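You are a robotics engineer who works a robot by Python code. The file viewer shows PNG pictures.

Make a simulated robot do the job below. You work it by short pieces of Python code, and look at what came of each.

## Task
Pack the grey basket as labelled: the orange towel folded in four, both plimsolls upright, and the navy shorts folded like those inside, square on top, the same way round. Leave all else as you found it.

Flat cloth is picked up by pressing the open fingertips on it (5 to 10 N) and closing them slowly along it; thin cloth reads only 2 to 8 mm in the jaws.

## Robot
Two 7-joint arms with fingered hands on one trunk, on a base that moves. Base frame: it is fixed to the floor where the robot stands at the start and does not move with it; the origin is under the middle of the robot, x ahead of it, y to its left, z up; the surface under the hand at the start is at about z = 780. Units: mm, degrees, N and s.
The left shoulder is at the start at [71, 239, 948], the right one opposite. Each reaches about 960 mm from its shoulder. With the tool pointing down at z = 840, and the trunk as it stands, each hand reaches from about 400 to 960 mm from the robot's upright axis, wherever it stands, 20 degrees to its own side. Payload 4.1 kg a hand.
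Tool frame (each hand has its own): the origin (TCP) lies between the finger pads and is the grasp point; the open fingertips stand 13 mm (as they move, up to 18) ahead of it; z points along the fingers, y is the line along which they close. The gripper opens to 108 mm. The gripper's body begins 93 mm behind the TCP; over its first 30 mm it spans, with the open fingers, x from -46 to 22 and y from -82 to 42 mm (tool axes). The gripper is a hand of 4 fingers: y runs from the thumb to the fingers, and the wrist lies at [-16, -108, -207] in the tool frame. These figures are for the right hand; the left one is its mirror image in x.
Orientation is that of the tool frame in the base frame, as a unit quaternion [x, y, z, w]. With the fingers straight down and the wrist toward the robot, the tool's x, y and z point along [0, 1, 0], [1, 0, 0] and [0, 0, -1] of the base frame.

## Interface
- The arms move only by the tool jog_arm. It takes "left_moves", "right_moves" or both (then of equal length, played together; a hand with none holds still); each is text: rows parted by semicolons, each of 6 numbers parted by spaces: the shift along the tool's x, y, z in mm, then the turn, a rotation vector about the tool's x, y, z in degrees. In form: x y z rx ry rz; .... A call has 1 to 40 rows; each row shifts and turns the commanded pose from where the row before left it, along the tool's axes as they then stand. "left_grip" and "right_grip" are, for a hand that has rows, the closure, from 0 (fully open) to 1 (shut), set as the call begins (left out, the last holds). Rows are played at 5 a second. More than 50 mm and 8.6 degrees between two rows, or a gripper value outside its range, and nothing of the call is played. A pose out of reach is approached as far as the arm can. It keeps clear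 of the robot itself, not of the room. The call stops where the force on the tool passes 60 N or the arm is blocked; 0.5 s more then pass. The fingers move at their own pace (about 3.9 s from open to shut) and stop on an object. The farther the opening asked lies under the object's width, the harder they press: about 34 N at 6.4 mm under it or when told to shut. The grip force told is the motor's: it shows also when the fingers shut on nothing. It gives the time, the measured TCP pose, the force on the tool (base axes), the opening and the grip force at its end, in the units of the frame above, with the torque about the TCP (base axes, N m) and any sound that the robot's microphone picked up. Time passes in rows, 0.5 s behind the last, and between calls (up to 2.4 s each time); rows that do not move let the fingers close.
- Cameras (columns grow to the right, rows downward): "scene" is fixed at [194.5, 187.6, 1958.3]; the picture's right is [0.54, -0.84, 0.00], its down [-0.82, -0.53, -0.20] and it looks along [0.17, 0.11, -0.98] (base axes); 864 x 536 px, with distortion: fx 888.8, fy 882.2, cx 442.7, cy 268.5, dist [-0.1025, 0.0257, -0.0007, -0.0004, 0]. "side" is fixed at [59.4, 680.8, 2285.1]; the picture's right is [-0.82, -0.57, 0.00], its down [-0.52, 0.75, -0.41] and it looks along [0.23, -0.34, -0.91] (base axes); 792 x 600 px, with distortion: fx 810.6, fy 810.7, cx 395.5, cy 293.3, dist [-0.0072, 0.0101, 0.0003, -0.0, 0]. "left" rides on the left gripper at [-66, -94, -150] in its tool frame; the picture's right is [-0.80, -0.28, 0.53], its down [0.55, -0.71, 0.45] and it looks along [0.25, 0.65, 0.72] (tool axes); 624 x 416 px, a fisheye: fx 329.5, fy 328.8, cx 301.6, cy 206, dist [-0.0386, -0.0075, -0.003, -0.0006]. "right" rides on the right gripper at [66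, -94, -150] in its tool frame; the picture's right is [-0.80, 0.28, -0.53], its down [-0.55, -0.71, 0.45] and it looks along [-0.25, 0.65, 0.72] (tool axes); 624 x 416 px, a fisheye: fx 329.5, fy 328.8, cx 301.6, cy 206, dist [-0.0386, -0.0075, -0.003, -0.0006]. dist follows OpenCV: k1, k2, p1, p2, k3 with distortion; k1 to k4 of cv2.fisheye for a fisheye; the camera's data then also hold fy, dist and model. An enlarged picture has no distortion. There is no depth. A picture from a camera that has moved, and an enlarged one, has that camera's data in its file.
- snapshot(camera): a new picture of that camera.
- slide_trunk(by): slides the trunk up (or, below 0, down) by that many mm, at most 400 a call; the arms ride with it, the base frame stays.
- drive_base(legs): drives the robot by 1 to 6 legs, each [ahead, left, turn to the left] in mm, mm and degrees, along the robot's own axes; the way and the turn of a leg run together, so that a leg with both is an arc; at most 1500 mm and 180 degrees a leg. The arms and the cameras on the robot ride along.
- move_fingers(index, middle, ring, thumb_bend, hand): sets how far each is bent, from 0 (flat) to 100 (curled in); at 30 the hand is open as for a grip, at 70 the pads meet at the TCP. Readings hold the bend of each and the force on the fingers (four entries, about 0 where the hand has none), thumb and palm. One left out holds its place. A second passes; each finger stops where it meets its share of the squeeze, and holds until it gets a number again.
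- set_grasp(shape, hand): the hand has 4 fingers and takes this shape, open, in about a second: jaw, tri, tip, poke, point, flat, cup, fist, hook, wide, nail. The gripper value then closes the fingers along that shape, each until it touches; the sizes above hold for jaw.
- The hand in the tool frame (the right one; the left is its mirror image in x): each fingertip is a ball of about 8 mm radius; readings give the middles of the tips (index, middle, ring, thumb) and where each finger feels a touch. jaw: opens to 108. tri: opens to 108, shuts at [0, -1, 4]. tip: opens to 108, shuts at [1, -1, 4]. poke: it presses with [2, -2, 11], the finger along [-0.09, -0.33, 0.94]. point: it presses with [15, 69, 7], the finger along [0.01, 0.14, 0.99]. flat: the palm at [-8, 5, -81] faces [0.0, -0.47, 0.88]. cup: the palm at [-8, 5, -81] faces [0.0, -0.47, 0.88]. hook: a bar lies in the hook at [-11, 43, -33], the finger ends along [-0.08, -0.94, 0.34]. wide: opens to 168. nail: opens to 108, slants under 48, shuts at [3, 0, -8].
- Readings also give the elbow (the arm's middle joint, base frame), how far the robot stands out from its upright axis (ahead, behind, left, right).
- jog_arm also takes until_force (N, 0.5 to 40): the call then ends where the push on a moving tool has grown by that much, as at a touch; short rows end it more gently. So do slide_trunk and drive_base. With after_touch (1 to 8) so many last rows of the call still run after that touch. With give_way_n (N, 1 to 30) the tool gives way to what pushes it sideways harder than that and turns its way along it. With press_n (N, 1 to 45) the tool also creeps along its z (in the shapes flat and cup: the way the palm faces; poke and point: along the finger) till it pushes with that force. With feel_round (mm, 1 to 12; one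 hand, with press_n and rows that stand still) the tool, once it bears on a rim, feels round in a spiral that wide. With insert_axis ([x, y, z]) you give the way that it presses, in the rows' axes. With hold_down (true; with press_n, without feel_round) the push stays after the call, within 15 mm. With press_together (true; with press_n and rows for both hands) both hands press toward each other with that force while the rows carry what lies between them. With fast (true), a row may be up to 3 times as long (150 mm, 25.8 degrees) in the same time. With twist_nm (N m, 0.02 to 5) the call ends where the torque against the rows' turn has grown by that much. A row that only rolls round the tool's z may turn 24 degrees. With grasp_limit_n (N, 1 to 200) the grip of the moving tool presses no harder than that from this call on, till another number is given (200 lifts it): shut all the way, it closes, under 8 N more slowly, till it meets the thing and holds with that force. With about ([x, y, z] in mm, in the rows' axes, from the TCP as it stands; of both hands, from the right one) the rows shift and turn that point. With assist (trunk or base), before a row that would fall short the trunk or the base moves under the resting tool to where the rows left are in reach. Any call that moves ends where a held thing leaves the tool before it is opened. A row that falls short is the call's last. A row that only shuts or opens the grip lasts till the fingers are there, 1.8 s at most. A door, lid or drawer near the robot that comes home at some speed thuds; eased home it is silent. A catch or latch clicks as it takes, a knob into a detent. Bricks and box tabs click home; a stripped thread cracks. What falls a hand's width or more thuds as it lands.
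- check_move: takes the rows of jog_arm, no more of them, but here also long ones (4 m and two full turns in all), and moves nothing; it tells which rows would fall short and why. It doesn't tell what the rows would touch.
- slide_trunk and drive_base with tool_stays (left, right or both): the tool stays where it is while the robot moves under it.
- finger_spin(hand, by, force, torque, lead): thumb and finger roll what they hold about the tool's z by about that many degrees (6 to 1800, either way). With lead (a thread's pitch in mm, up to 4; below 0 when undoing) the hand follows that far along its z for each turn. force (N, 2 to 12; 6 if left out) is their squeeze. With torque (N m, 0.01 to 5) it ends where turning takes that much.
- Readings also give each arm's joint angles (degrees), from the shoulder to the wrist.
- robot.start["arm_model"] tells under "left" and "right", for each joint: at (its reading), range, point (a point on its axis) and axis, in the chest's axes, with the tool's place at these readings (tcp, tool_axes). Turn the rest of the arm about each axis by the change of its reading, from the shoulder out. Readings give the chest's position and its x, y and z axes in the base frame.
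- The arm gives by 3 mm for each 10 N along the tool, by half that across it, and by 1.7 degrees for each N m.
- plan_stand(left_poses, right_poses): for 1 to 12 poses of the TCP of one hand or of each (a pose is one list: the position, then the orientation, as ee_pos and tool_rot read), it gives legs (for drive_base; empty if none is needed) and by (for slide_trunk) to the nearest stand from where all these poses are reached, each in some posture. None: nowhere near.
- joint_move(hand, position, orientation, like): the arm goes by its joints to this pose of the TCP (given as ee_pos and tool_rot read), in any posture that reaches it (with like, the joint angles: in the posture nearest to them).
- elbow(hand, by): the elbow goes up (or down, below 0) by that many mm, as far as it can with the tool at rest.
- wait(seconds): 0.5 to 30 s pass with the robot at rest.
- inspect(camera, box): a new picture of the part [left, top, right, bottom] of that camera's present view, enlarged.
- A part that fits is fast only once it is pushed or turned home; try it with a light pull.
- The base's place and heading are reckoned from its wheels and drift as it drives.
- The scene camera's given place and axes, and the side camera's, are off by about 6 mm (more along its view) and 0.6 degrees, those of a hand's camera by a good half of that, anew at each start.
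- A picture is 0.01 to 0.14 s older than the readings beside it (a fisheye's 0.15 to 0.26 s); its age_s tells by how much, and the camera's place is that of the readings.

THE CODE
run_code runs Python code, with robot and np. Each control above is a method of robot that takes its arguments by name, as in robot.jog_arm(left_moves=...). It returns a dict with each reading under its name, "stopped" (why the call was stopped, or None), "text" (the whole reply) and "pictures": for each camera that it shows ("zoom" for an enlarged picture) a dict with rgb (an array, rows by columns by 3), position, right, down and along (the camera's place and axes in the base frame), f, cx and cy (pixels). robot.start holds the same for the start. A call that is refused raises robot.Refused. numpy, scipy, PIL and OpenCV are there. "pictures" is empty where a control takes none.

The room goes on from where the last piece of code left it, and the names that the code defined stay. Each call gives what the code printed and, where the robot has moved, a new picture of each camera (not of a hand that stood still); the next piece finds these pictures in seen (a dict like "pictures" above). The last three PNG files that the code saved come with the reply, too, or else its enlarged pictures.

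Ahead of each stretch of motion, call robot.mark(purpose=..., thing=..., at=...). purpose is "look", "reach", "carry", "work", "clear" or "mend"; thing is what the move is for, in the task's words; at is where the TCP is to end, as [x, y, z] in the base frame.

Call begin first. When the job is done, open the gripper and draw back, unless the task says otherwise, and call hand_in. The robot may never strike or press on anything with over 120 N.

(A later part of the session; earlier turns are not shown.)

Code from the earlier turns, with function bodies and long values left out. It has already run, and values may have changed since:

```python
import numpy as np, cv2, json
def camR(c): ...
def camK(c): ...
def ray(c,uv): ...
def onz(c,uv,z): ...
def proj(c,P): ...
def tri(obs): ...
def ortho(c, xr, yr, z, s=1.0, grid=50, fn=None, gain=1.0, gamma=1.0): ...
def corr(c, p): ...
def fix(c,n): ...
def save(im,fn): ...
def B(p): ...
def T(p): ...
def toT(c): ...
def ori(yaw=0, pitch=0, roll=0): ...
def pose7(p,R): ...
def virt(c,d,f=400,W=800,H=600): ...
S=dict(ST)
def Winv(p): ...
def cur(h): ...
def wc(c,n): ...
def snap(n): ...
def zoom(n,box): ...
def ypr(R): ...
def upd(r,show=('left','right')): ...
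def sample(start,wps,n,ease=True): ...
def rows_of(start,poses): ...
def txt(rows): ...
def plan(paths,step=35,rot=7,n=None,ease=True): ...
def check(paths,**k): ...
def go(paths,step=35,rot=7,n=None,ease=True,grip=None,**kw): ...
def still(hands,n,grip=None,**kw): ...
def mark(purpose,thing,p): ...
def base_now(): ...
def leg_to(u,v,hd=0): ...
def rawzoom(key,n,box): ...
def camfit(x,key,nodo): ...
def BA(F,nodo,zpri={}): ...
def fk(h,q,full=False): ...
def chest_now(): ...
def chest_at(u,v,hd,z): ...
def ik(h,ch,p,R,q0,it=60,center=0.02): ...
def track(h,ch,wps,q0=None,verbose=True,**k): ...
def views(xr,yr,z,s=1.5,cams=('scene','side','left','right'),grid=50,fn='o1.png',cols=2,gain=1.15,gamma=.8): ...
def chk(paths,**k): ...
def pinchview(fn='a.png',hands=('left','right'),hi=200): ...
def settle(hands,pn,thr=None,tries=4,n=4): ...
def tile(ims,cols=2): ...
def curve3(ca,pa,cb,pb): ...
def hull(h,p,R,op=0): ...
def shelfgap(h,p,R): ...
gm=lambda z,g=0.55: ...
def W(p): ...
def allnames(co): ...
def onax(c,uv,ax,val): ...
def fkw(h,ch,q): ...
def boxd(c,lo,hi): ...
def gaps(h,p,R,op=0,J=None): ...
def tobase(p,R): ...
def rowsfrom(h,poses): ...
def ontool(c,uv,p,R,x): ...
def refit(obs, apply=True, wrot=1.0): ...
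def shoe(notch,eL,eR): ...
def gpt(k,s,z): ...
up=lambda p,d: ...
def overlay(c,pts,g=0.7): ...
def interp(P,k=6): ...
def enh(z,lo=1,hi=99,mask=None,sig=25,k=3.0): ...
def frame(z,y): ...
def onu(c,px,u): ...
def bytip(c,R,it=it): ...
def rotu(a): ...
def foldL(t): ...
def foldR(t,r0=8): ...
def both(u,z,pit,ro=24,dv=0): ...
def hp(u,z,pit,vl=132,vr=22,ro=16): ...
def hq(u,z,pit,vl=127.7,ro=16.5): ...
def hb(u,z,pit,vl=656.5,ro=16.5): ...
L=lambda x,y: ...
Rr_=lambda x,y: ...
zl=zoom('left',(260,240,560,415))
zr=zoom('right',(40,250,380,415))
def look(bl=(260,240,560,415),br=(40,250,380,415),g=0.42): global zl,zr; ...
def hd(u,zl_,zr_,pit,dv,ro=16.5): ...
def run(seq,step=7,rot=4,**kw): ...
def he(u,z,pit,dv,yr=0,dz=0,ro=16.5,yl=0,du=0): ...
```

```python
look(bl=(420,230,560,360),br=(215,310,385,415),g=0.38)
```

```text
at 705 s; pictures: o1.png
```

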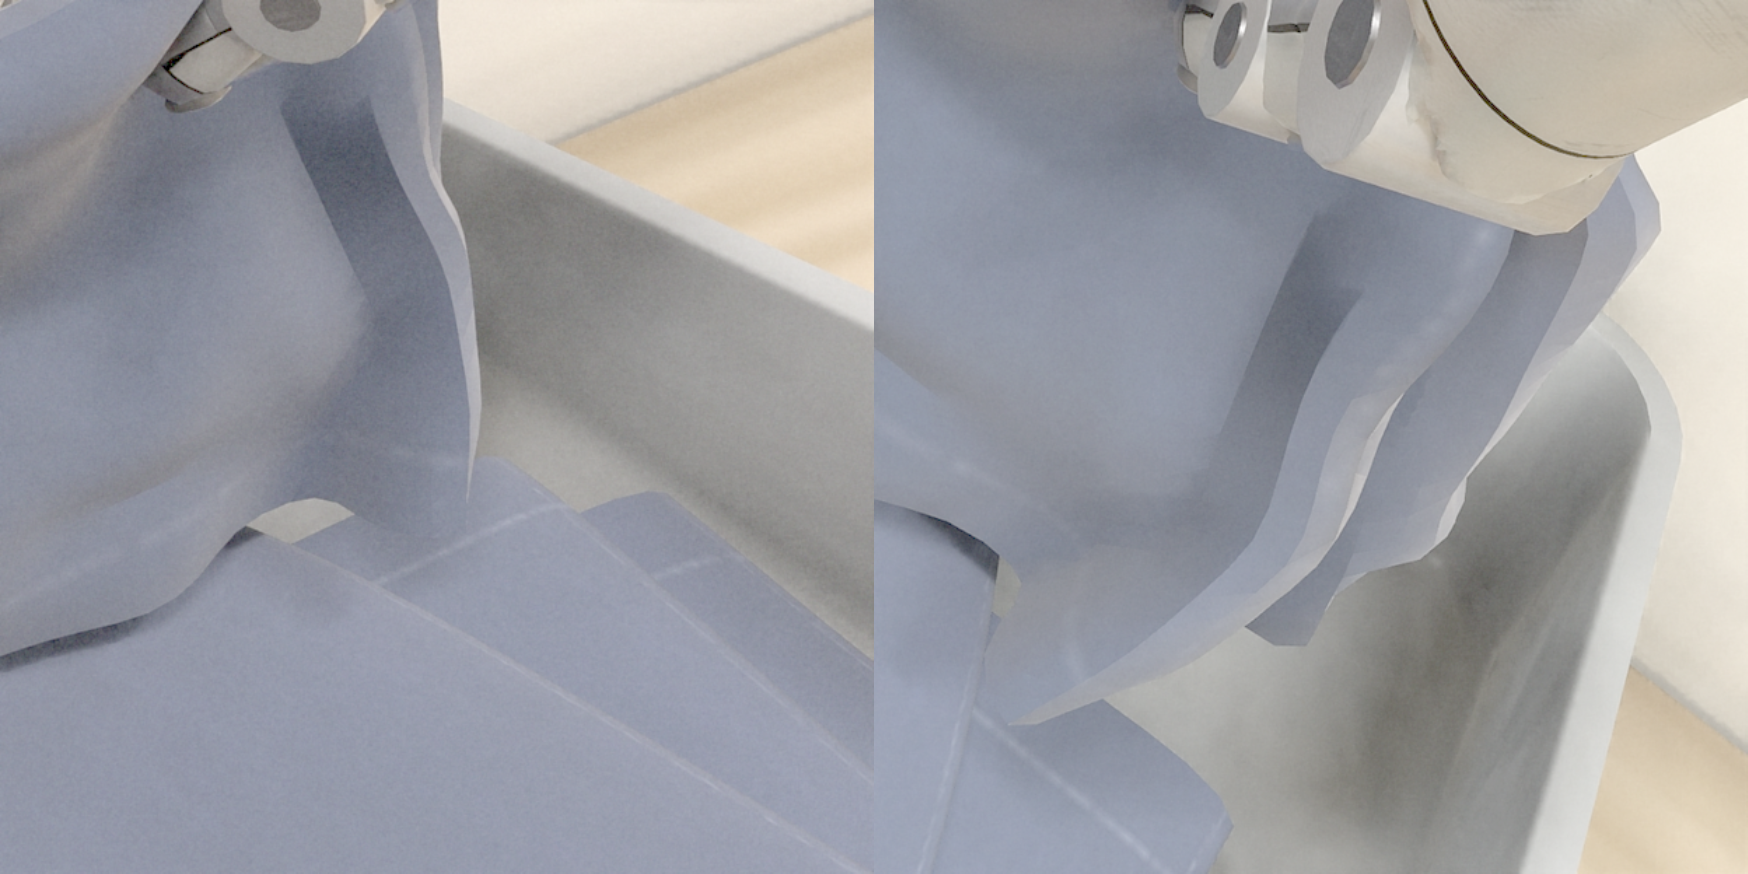

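```python
print('tip',tri([(zl,L(467,533)),(zr,Rr_(1008,724))]))
print('tip b',tri([(zl,L(415,540)),(zr,Rr_(983,702))]))
print('valley bottom',tri([(zl,L(312,498)),(zr,Rr_(1020,588))]))
print('stitch at edge',tri([(zl,L(465,466)),(zr,Rr_(1086,676))]))
print('valley top',tri([(zl,L(285,112)),(zr,Rr_(1312,218))]))
print('valley mid',tri([(zl,L(365,300)),(zr,Rr_(1228,420))]))
print('edge knee',tri([(zl,L(461,330)),(zr,Rr_(1255,540))]))
print('edge top',tri([(zl,L(375,105)),(zr,Rr_(1358,295))]))
print('hem over flap edge',tri([(zl,L(247,526)),(zr,Rr_(998,555))]))
```

```text
tip (array([666.9, 531.2, 835. ]), [0.2, 0.2])
tip b (array([671.8, 536.5, 829. ]), [1.2, 1.2])
valley bottom (array([690.8, 543. , 823.9]), [0.6, 0.6])
stitch at edge (array([672.8, 525.6, 843.2]), [0.3, 0.3])
valley top (array([696.1, 530.2, 910.2]), [0.2, 0.2])
valley mid (array([690.8, 527.1, 872.7]), [3.3, 3.3])
edge knee (array([684.5, 515.4, 864.8]), [3.5, 3.5])
edge top (array([688.8, 519.4, 910.1]), [0.4, 0.4])
hem over flap edge (array([703.1, 551.6, 807.8]), [0.1, 0.1])
at 705 s; pictures: none, as the robot has not moved
```

```python
def hf(u,z,pl,pr,dv,yr=0,dz=0,ro=16.5,yl=0,du=0,w0=99.5):
    w=np.sqrt(w0**2-dz**2-du**2)
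    return ((np.array((u,656.5+dv,z),float),ori(yl,pl,-ro)),(np.array((u+0.5+du,656.5+dv-w,z+dz),float),ori(yr,pr,ro)))
seq=[hf(690,945,24,20,-10,30,du=6,yl=3),hf(682,946,18,10,-13,40,du=14,yl=6)]
for i,h in enumerate(('left','right')):
    P=[s[i] for s in seq]; o=track(h,chest_now(),P); print([(shelfgap(h,*w),gaps(h,*w,op=40)['wall']) for w in P])
r=run(seq,step=9,rot=4)
look(bl=(380,200,580,380),br=(170,270,400,415),g=0.38)
```

```text
[690.  646.5 945. ] q [ 55.  19. -63.  68.  -1. -45.  91.] err 0.0 mg 42 elb [ 270.  950. 1086.]
    [682.  643.5 946. ] q [ 57.  19. -63.  69.   7. -52.  88.] err 0.0 mg 42 elb [ 276.  943. 1094.]
[((163, 10), 61), ((144, 10), 66)]
    [696.5 547.2 945. ] q [ 56.  34. -49.  65.  81. -33.  -4.] err 0.0 mg 57 elb [ 264.  291. 1128.]
    [696.5 545.  946. ] q [ 66.  27. -46.  44.  95. -51. -26.] err 0.0 mg 42 elb [ 301.  348. 1172.]
[((151, 10), 27), ((123, 10), 18)]
9 ['every row is in reach']
t 707.1 stopped: None
  > left joints allow a turn about the tool's z of: [90.0, -80.0]
  > right joints allow a turn about the tool's z of: [100.0, 0.0]
  left [681.5 642.9 945.6] ypr [  6.   18.  -16.7] F [2.2, -3.1, 2.8] open 17.9 gf 15.2 ff [0.0, 0.0, 0.1, 0.1, 0.0, 0.0] elb [ 274.  948. 1096.]
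  right [697.4 546.5 946.2] ypr [39.9  9.9 16.9] F [0.2, 1.5, -1.4] open 17.1 gf 15.0 ff [0.1, 0.1, 0.1, 0.0, 0.1, 0.0] elb [ 296.  345. 1172.]
at 708 s; pictures: scene, right, left, side, o1.png
```

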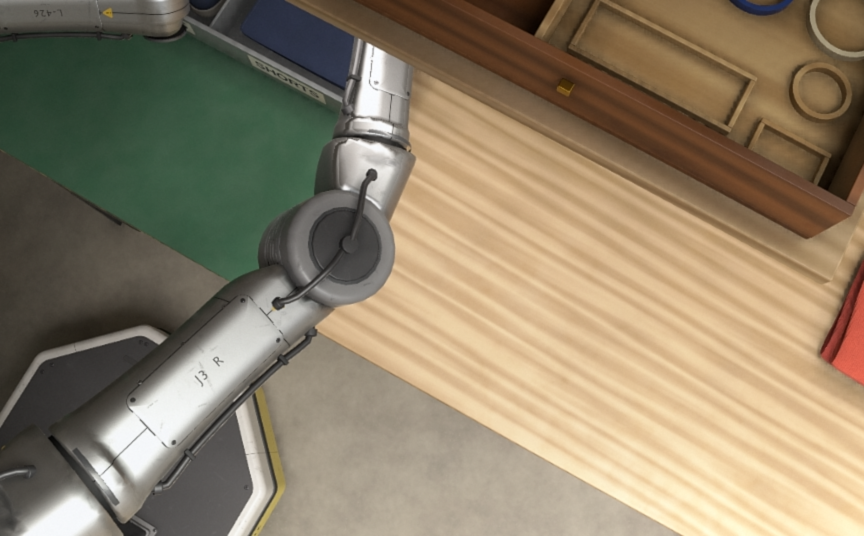

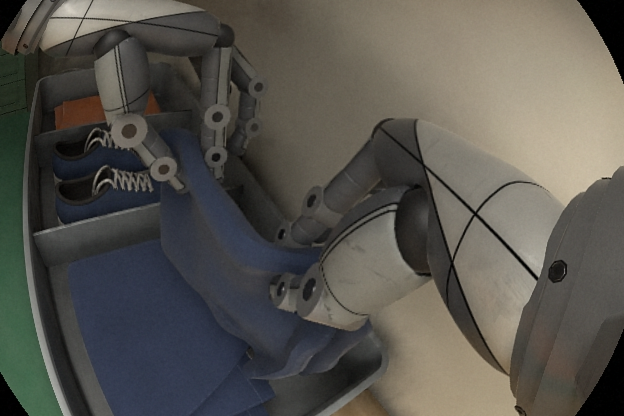

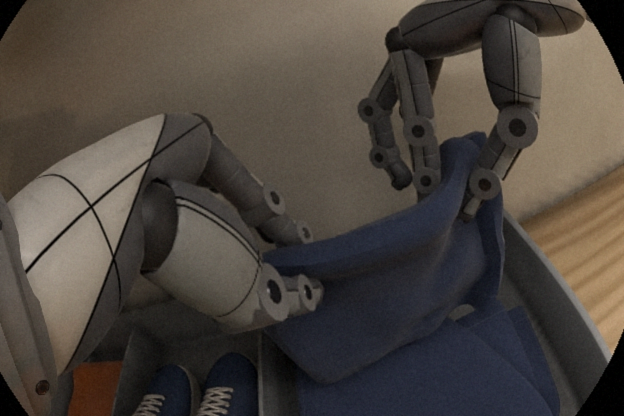

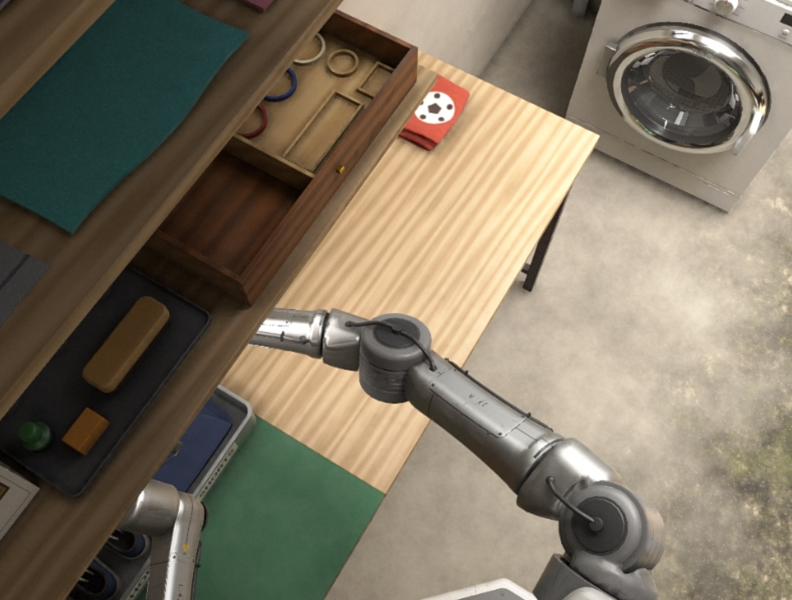

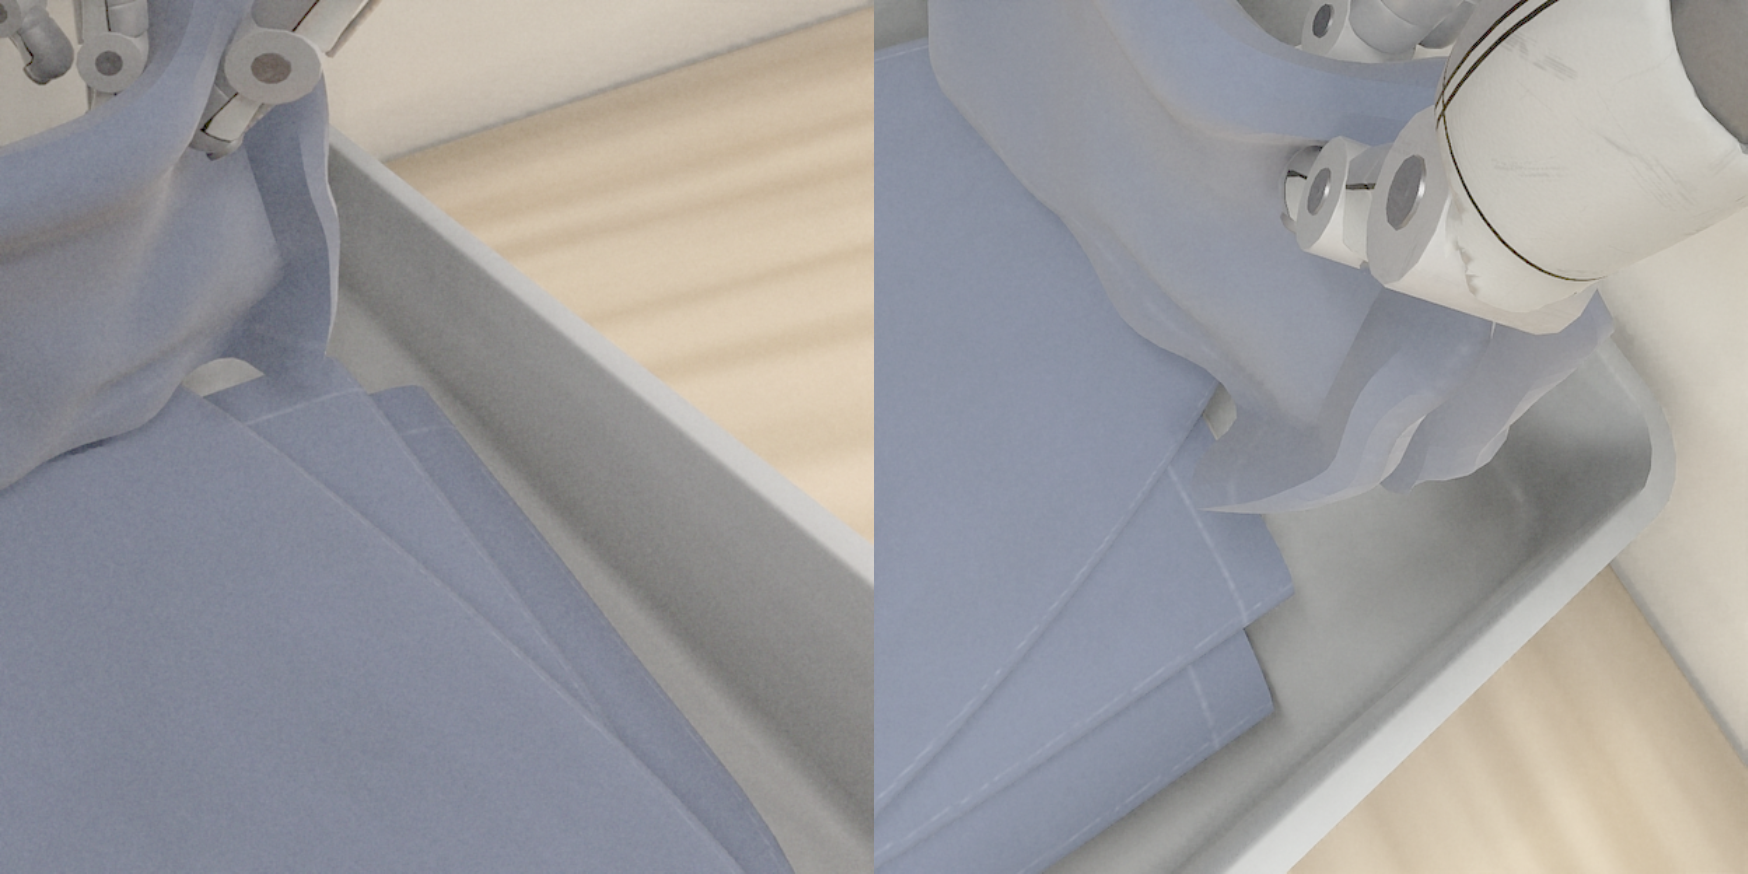

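```python
look(bl=(430,250,540,350),br=(225,320,345,400),g=0.38)
```

```text
at 708 s; pictures: o1.png
```

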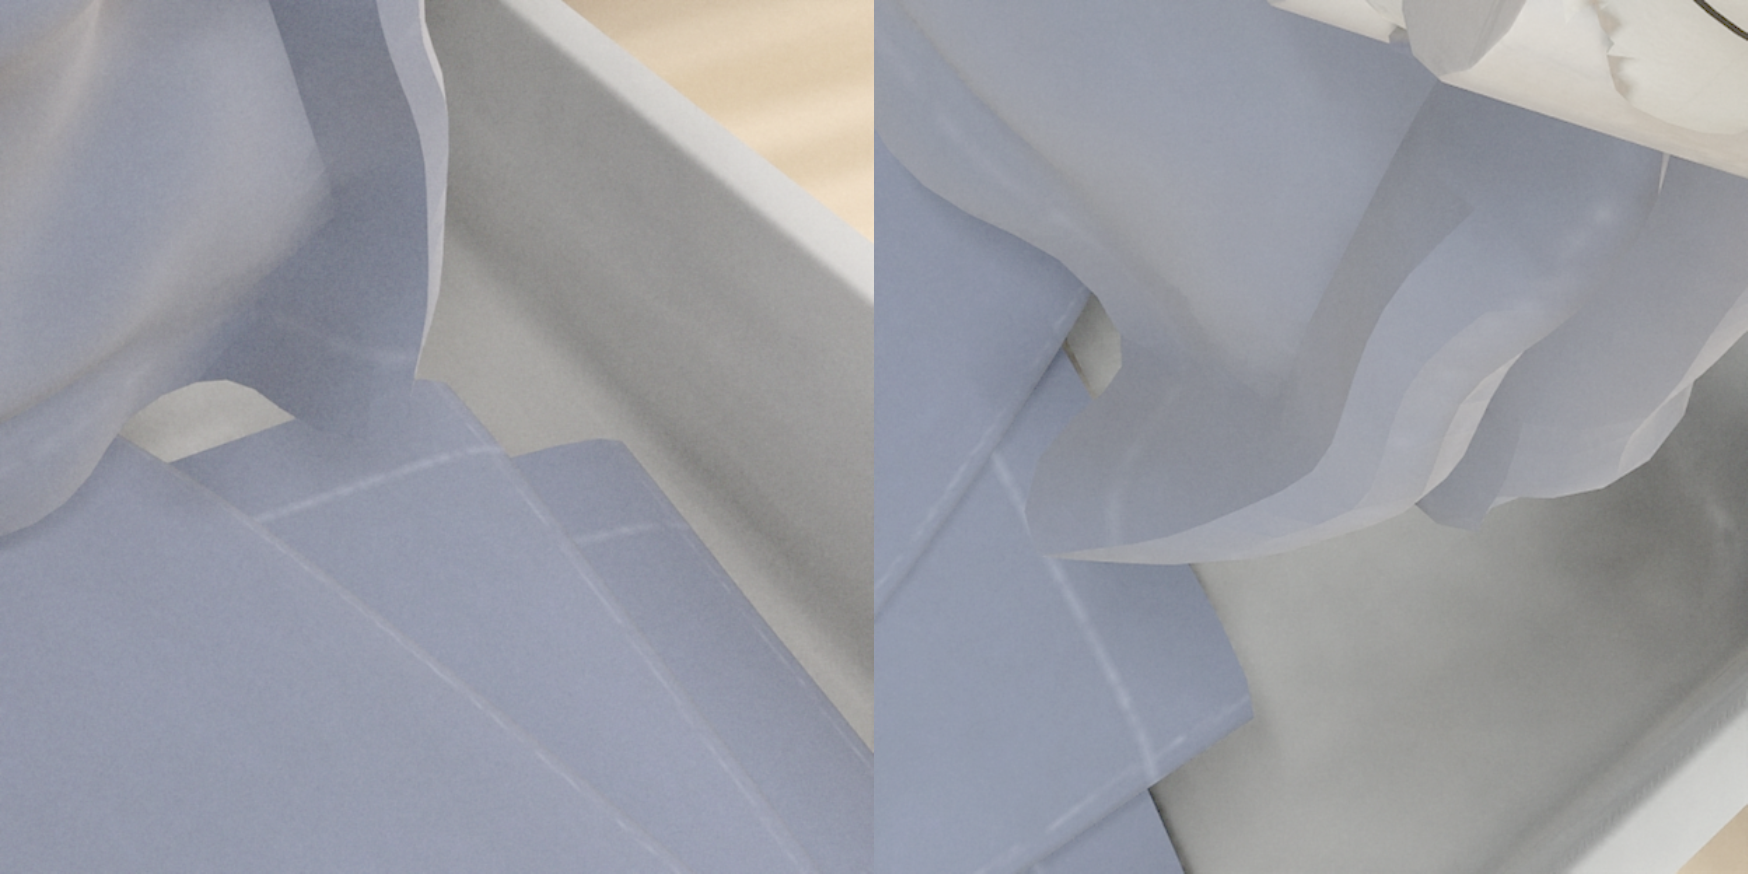

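```python
print('stitch at edge',tri([(zl,L(412,357)),(zr,Rr_(1113,552))]))
print('stitch start',tri([(zl,L(280,320)),(zr,Rr_(1175,393))]))
print('tip',tri([(zl,L(405,412)),(zr,Rr_(1045,556))]))
print('valley bottom',tri([(zl,L(222,380)),(zr,Rr_(1120,362))]))
print('valley mid',tri([(zl,L(330,200)),(zr,Rr_(1290,380))]))
print('edge knee',tri([(zl,L(426,200)),(zr,Rr_(1320,468))]))
print('model hem corner',tri([(zl,L(438,380)),(zr,Rr_(1252,712))]),'step',tri([(zl,L(170,462)),(zr,Rr_(1064,340))]),tri([(zl,L(258,521)),(zr,Rr_(992,455))]),tri([(zl,L(500,449)),(zr,Rr_(1150,770))]))
print('hem edge',[onz(zl,L(*p),820)[:2].round().tolist() for p in[(0,538),(70,495),(120,435)]])
```

```text
stitch at edge (array([677.1, 517. , 847.7]), [1.0, 1.0])
stitch start (array([692.6, 528.2, 843.4]), [0.3, 0.3])
tip (array([672. , 521.2, 842.9]), [1.1, 1.1])
valley bottom (array([694. , 537.4, 829.7]), [0.5, 0.5])
valley mid (array([695.3, 518.7, 865.9]), [0.2, 0.2])
edge knee (array([690.8, 508.7, 867.8]), [1.7, 1.7])
model hem corner (array([697.9, 498. , 804.1]), [0.7, 0.7]) step (array([695.7, 547.4, 809.1]), [0.4, 0.4]) (array([681.4, 539.8, 808.6]), [0.2, 0.2]) (array([682.1, 499.3, 807.9]), [0.2, 0.2])
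hem edge [[685.0, 581.0], [688.0, 567.0], [696.0, 555.0]]
at 708 s; pictures: none, as the robot has not moved
```

```python
look(bl=(270,270,490,400),br=(140,210,300,380),g=0.42)
```

```text
at 708 s; pictures: o1.png
```

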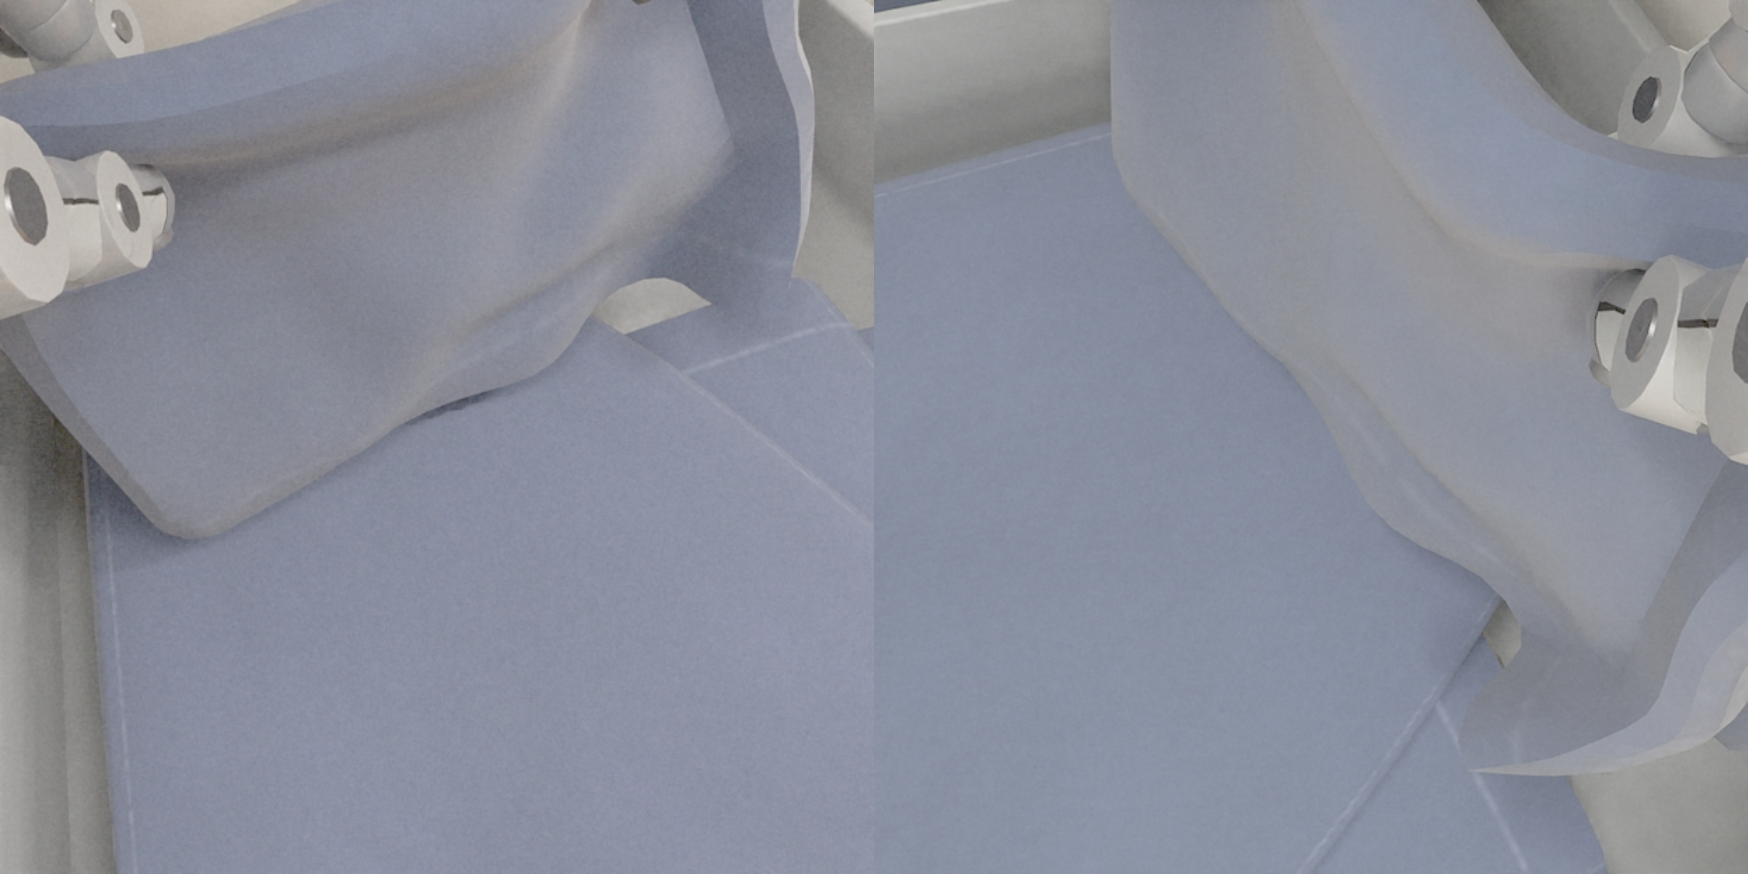

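```python
mark('carry','navy shorts',(597,607,848))
seq=[hf(668,943,18,10,-13,40,du=12,yl=6,dz=1),hf(655,938,18,10,-11,40,du=11,yl=5,dz=1.5),hf(644,930,18,10,-5,40,du=9,yl=4,dz=1.5),hf(635,921,18,10,2,40,du=7,yl=3,dz=1)]
r=run(seq,step=6,rot=4)
look(bl=(380,220,560,380),br=(190,280,380,415),g=0.38)
```

```text
14 ['every row is in reach']
t 711.5 stopped: None
  > left joints allow a turn about the tool's z of: [120.0, -110.0]
  > right joints allow a turn about the tool's z of: [130.0, -30.0]
  left [634.8 657.6 921.4] ypr [  3.2  18.1 -16.5] F [0.5, -3.8, 1.1] open 17.9 gf 15.6 ff [0.0, 0.0, 0.0, 0.0, 0.0, 0.0] elb [ 251.  988. 1072.]
  right [640.9 559.  922.2] ypr [39.8  9.8 16.7] F [0.9, 3.4, -1.2] open 15.1 gf 15.3 ff [0.0, 0.0, 0.0, 0.0, 0.0, 0.0] elb [ 260.  282. 1139.]
at 711 s; pictures: scene, right, left, side, o1.png
```

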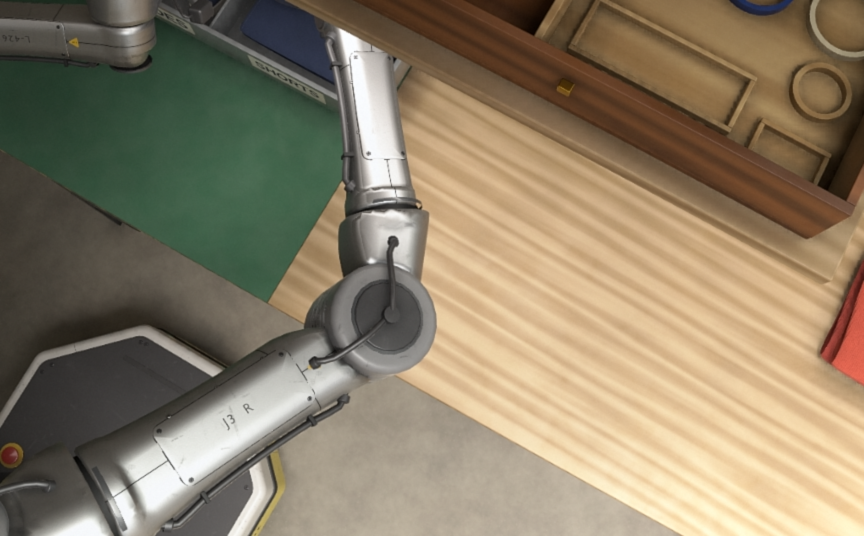

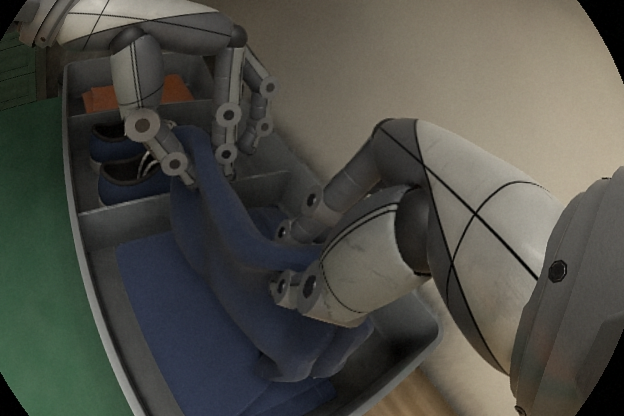

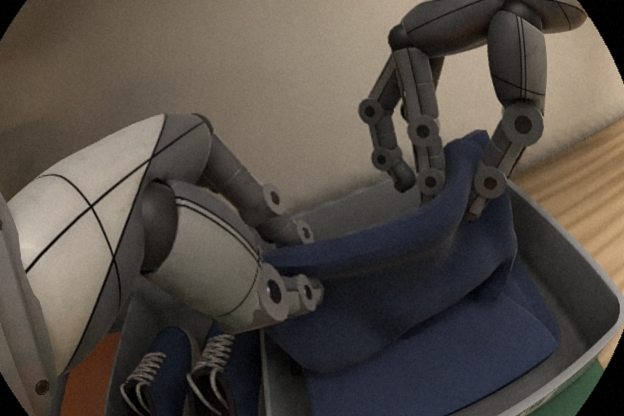

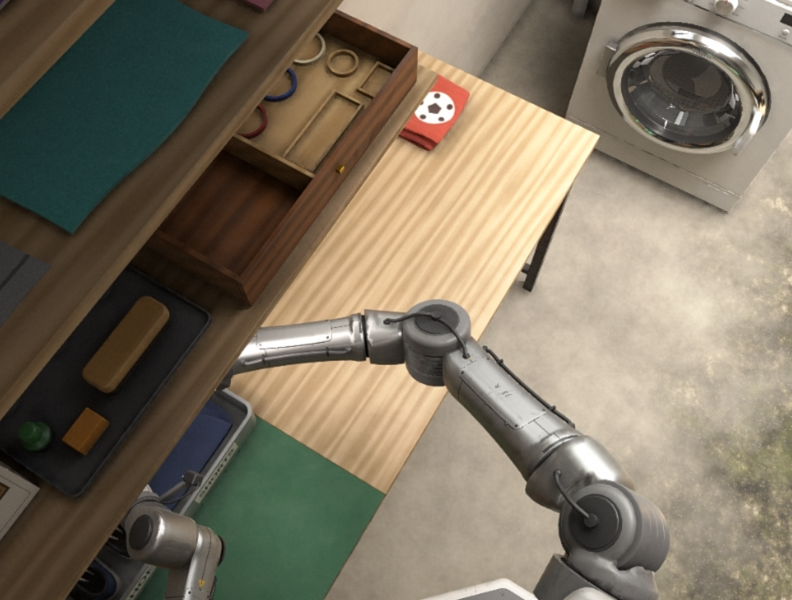

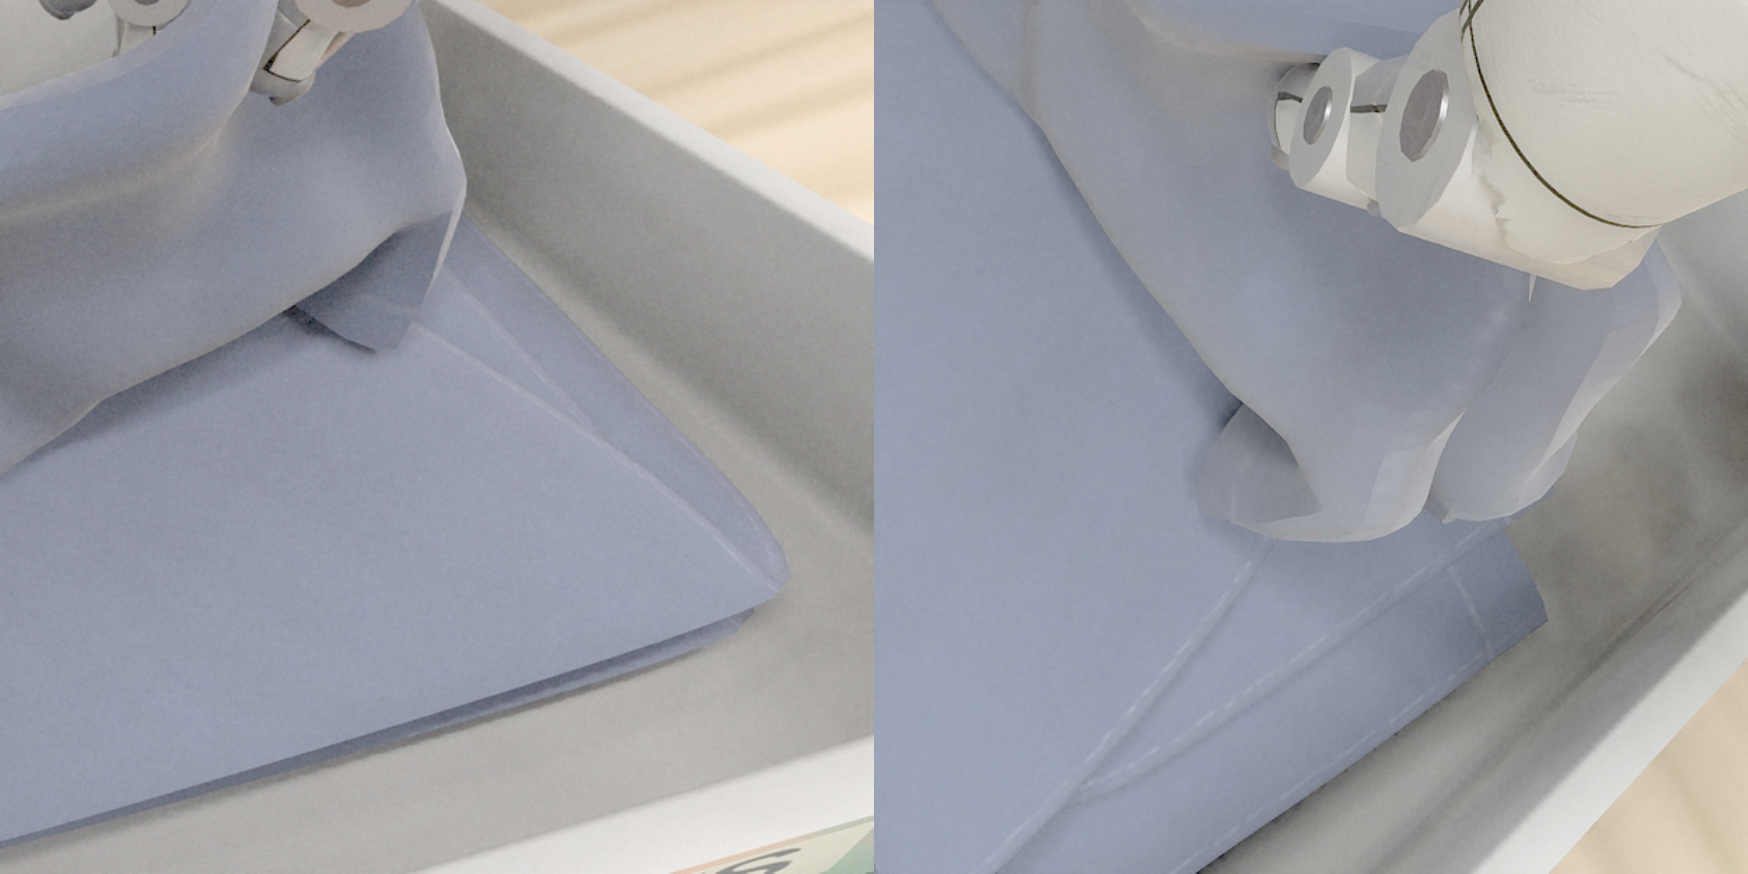

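```python
print('tip',tri([(zl,L(397,349)),(zr,Rr_(1200,514))]))
print('tip b',tri([(zl,L(372,350)),(zr,Rr_(1197,480))]))
print('hem under',tri([(zl,L(288,312)),(zr,Rr_(1240,402))]))
print('fold at edge',tri([(zl,L(449,213)),(zr,Rr_(1380,455))]))
print('valley',tri([(zl,L(398,232)),(zr,Rr_(1290,440))]))
print(S['right_fingertips'],S['left_fingertips'],S['right_bend'],S['left_bend'])
look(bl=(230,150,460,290),br=(190,140,400,290),g=0.42)
```

```text
tip (array([623.3, 532.2, 816.7]), [0.6, 0.6])
tip b (array([625.4, 537.5, 816.9]), [0.3, 0.3])
hem under (array([643.2, 547.1, 813.9]), [1.9, 1.9])
fold at edge (array([635.3, 516.8, 855.6]), [5.6, 5.6])
valley (array([629.2, 528.7, 854.4]), [0.2, 0.2])
[[10.9, 6.9, 5.7], [-10.1, 35.7, 3.1], [-27.5, 15.4, -0.4], [1.1, -11.1, 3.0]] [[-8.6, 5.1, 4.8], [10.7, 36.5, 3.8], [27.1, 14.3, 0.1], [-1.0, -14.1, 3.0]] [64.0, 49.0, 65.0, 68.0] [68.0, 49.0, 65.0, 65.0]
at 711 s; pictures: o1.png
```

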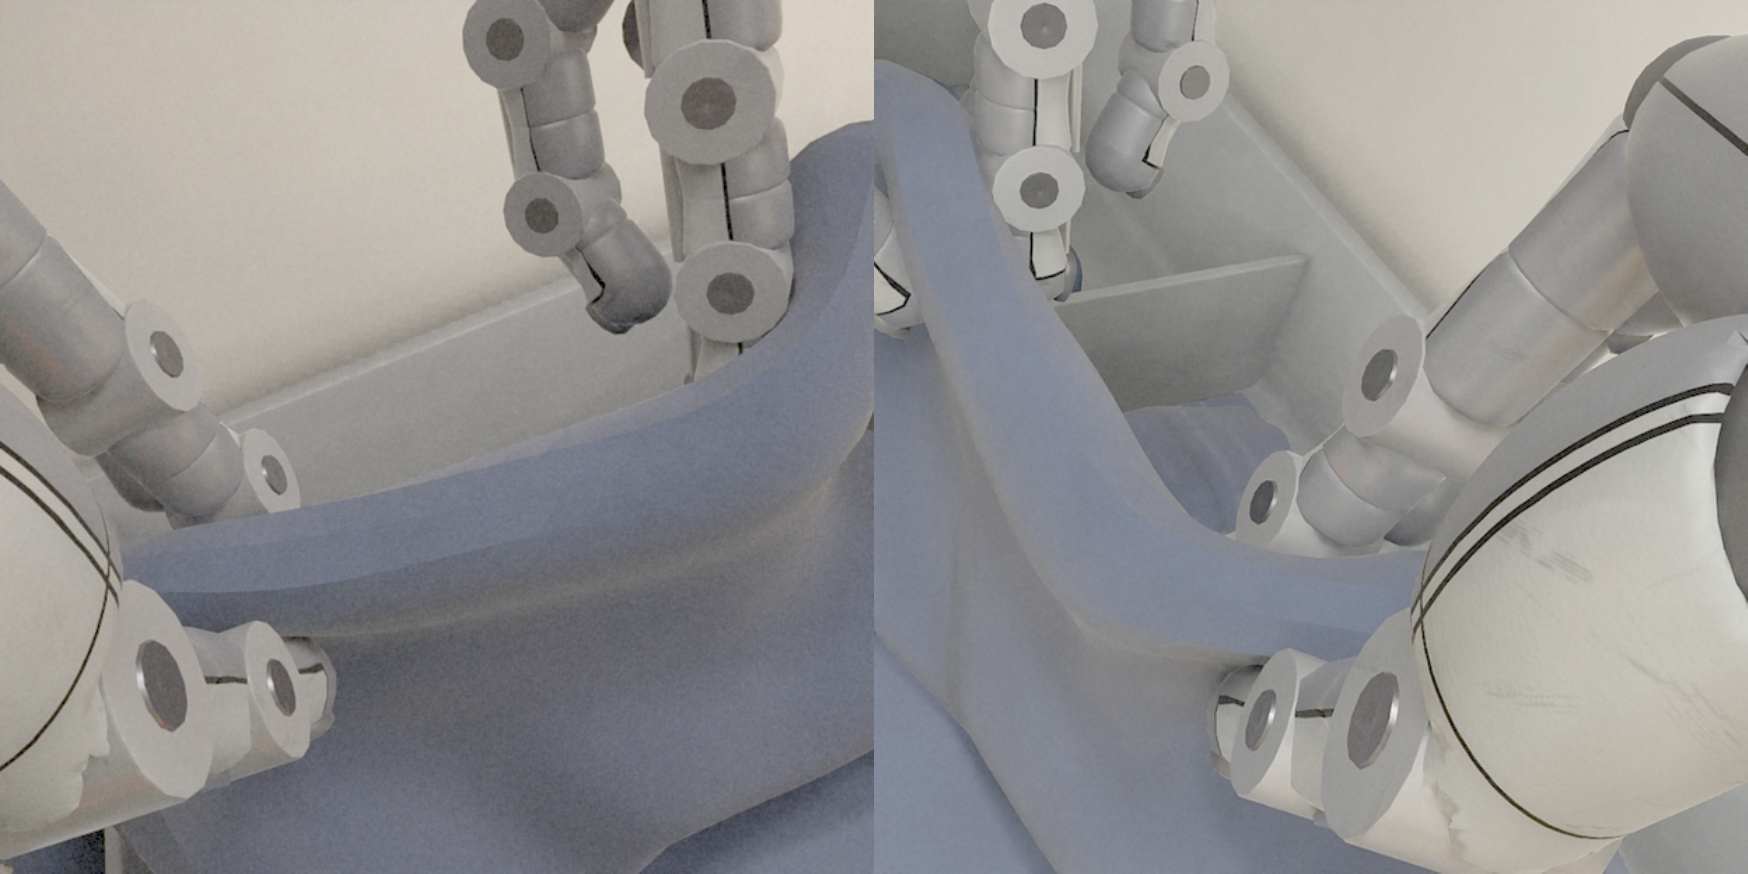

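```python
for z in(815,825): print(z,'waist left corner',onz(zr,Rr_(1243,393),z).round(),'edge',onz(zr,Rr_(1290,445),z).round(),'left edge',onz(zr,Rr_(1130,412),z).round())
print('divider far top',onz(zr,Rr_(1300,258),844))
cl=snap('left'); cr=snap('right')
for z in(817,830): print(z,[onz(cl,p,z)[:2].round().tolist() for p in[(322,374),(360,362),(400,340),(440,312),(465,302)]])
def rimgap(h,p,R,op):
    H=hull(h,p,R,op); out=[]
    for c,r in H:
        dz=max(c[2]-858,0)
        f=np.hypot(max(abs(c[0]-524.5)-3.5,0),dz)-r if c[1]>455 else np.linalg.norm((max(abs(c[0]-524.5)-3.5,0),455-c[1],dz))-r
        s=np.linalg.norm((max(521-c[0],0),max(abs(c[1]-464.5)-3.5,0),dz))-r
        d=np.linalg.norm((max(521-c[0],0),max(abs(c[1]-716.5)-2,0),max(c[2]-844,0)))-r
        w=(783 if c[2]-r<858 else 791)-c[0]-r
        out.append((f,s,d,w))
    out=np.array(out); return {k:(int(out[:,i].min()),int(out[:,i].argmin())) for i,k in enumerate(('front','right','div','far'))}
tt=np.array((-1,-24,3.0))
ch=chest_now()
for dzt in(0,-140):
    ch2=(ch[0]+np.array((0,0,dzt)),ch[1]); P=[bytip((u,v,829),ori(y,32,r_),tt) for u,v,y,r_ in((588,548,45,8),(600,545,65,-8),(650,548,70,-18),(712,538,70,-18))]
    o=track('right',ch2,P)
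print([rimgap('right',p,R,30) for p,R in P])
```

```text
815 waist left corner [752. 692. 815.] edge [754. 669. 815.] left edge [714. 696. 815.]
825 waist left corner [743. 685. 825.] edge [745. 663. 825.] left edge [707. 688. 825.]
divider far top [778.2 715.5 844. ]
817 [[624.0, 682.0], [624.0, 651.0], [630.0, 617.0], [639.0, 578.0], [638.0, 556.0]]
830 [[617.0, 679.0], [617.0, 650.0], [623.0, 617.0], [631.0, 581.0], [630.0, 560.0]]
    [600.8 561.6 844.4] q [ 39.  35. -46.  78.  93. -22. -37.] err 0.0 mg 58 elb [ 187.  255. 1047.]
    [606.7 562.7 844.1] q [ 39.  32. -38.  72. 100. -34. -65.] err 0.0 mg 55 elb [ 194.  274. 1040.]
    [654.7 566.5 843.9] q [ 43.  25. -32.  61. 100. -36. -80.] err 0.0 mg 48 elb [ 217.  318. 1042.]
    [716.7 556.5 843.9] q [  62.   12.   -0.   15.   92.  -52. -110.] err 15.5 mg 13 elb [ 295.  416. 1132.]
    [600.8 561.6 844.4] q [ 45.  45. -48.  94.  73. -24.  -4.] err 0.0 mg 50 elb [199. 209. 966.]
    [606.7 562.7 844.1] q [ 49.  46. -49.  91.  93. -27. -37.] err 0.0 mg 53 elb [215. 211. 988.]
    [654.7 566.5 843.9] q [ 51.  40. -46.  82.  93. -27. -48.] err 0.0 mg 62 elb [234. 243. 980.]
    [716.7 556.5 843.9] q [ 57.  31. -37.  59. 103. -39. -68.] err 0.0 mg 54 elb [270. 306. 989.]
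[{'front': (19, 7), 'right': (17, 8), 'div': (122, 0), 'far': (133, 4)}, {'front': (31, 8), 'right': (20, 7), 'div': (119, 0), 'far': (134, 1)}, {'front': (18, 11), 'right': (18, 11), 'div': (115, 0), 'far': (89, 1)}, {'front': (29, 11), 'right': (14, 11), 'div': (125, 0), 'far': (27, 1)}]
at 711 s; pictures: none, as the robot has not moved
```

```python
seq=[hf(652,934,30,25,0,28,du=4,yl=2),hf(678,945,45,42,-4,13,du=2),hf(705,950,56,56,-7,0),hf(728,951,58,58,-8,0),hf(745,950,58,58,-8,0)]
mark('mend','navy shorts',(745,599,950))
r=run(seq,step=9,rot=5)
look()
```

```text
35 ['every row is in reach']
t 719.1 stopped: None
  > left joints allow a turn about the tool's z of: [20.0, -70.0]
  > right joints allow a turn about the tool's z of: [10.0, -320.0]
  left [746.5 650.5 950.2] ypr [ -0.3  58.  -16.4] F [0.9, 0.5, 2.1] open 15.7 gf 15.2 ff [0.0, 0.0, 0.0, 0.0, 0.1, 0.0] elb [ 267.  906. 1081.]
  right [745.6 548.4 950.8] ypr [ 0.9 58.1 15.9] F [0.7, -0.8, -3.2] open 16.5 gf 14.5 ff [0.0, 0.0, 0.1, 0.0, 0.1, 0.0] elb [182. 463. 990.]
at 719 s; pictures: scene, right, left, side, o1.png
```

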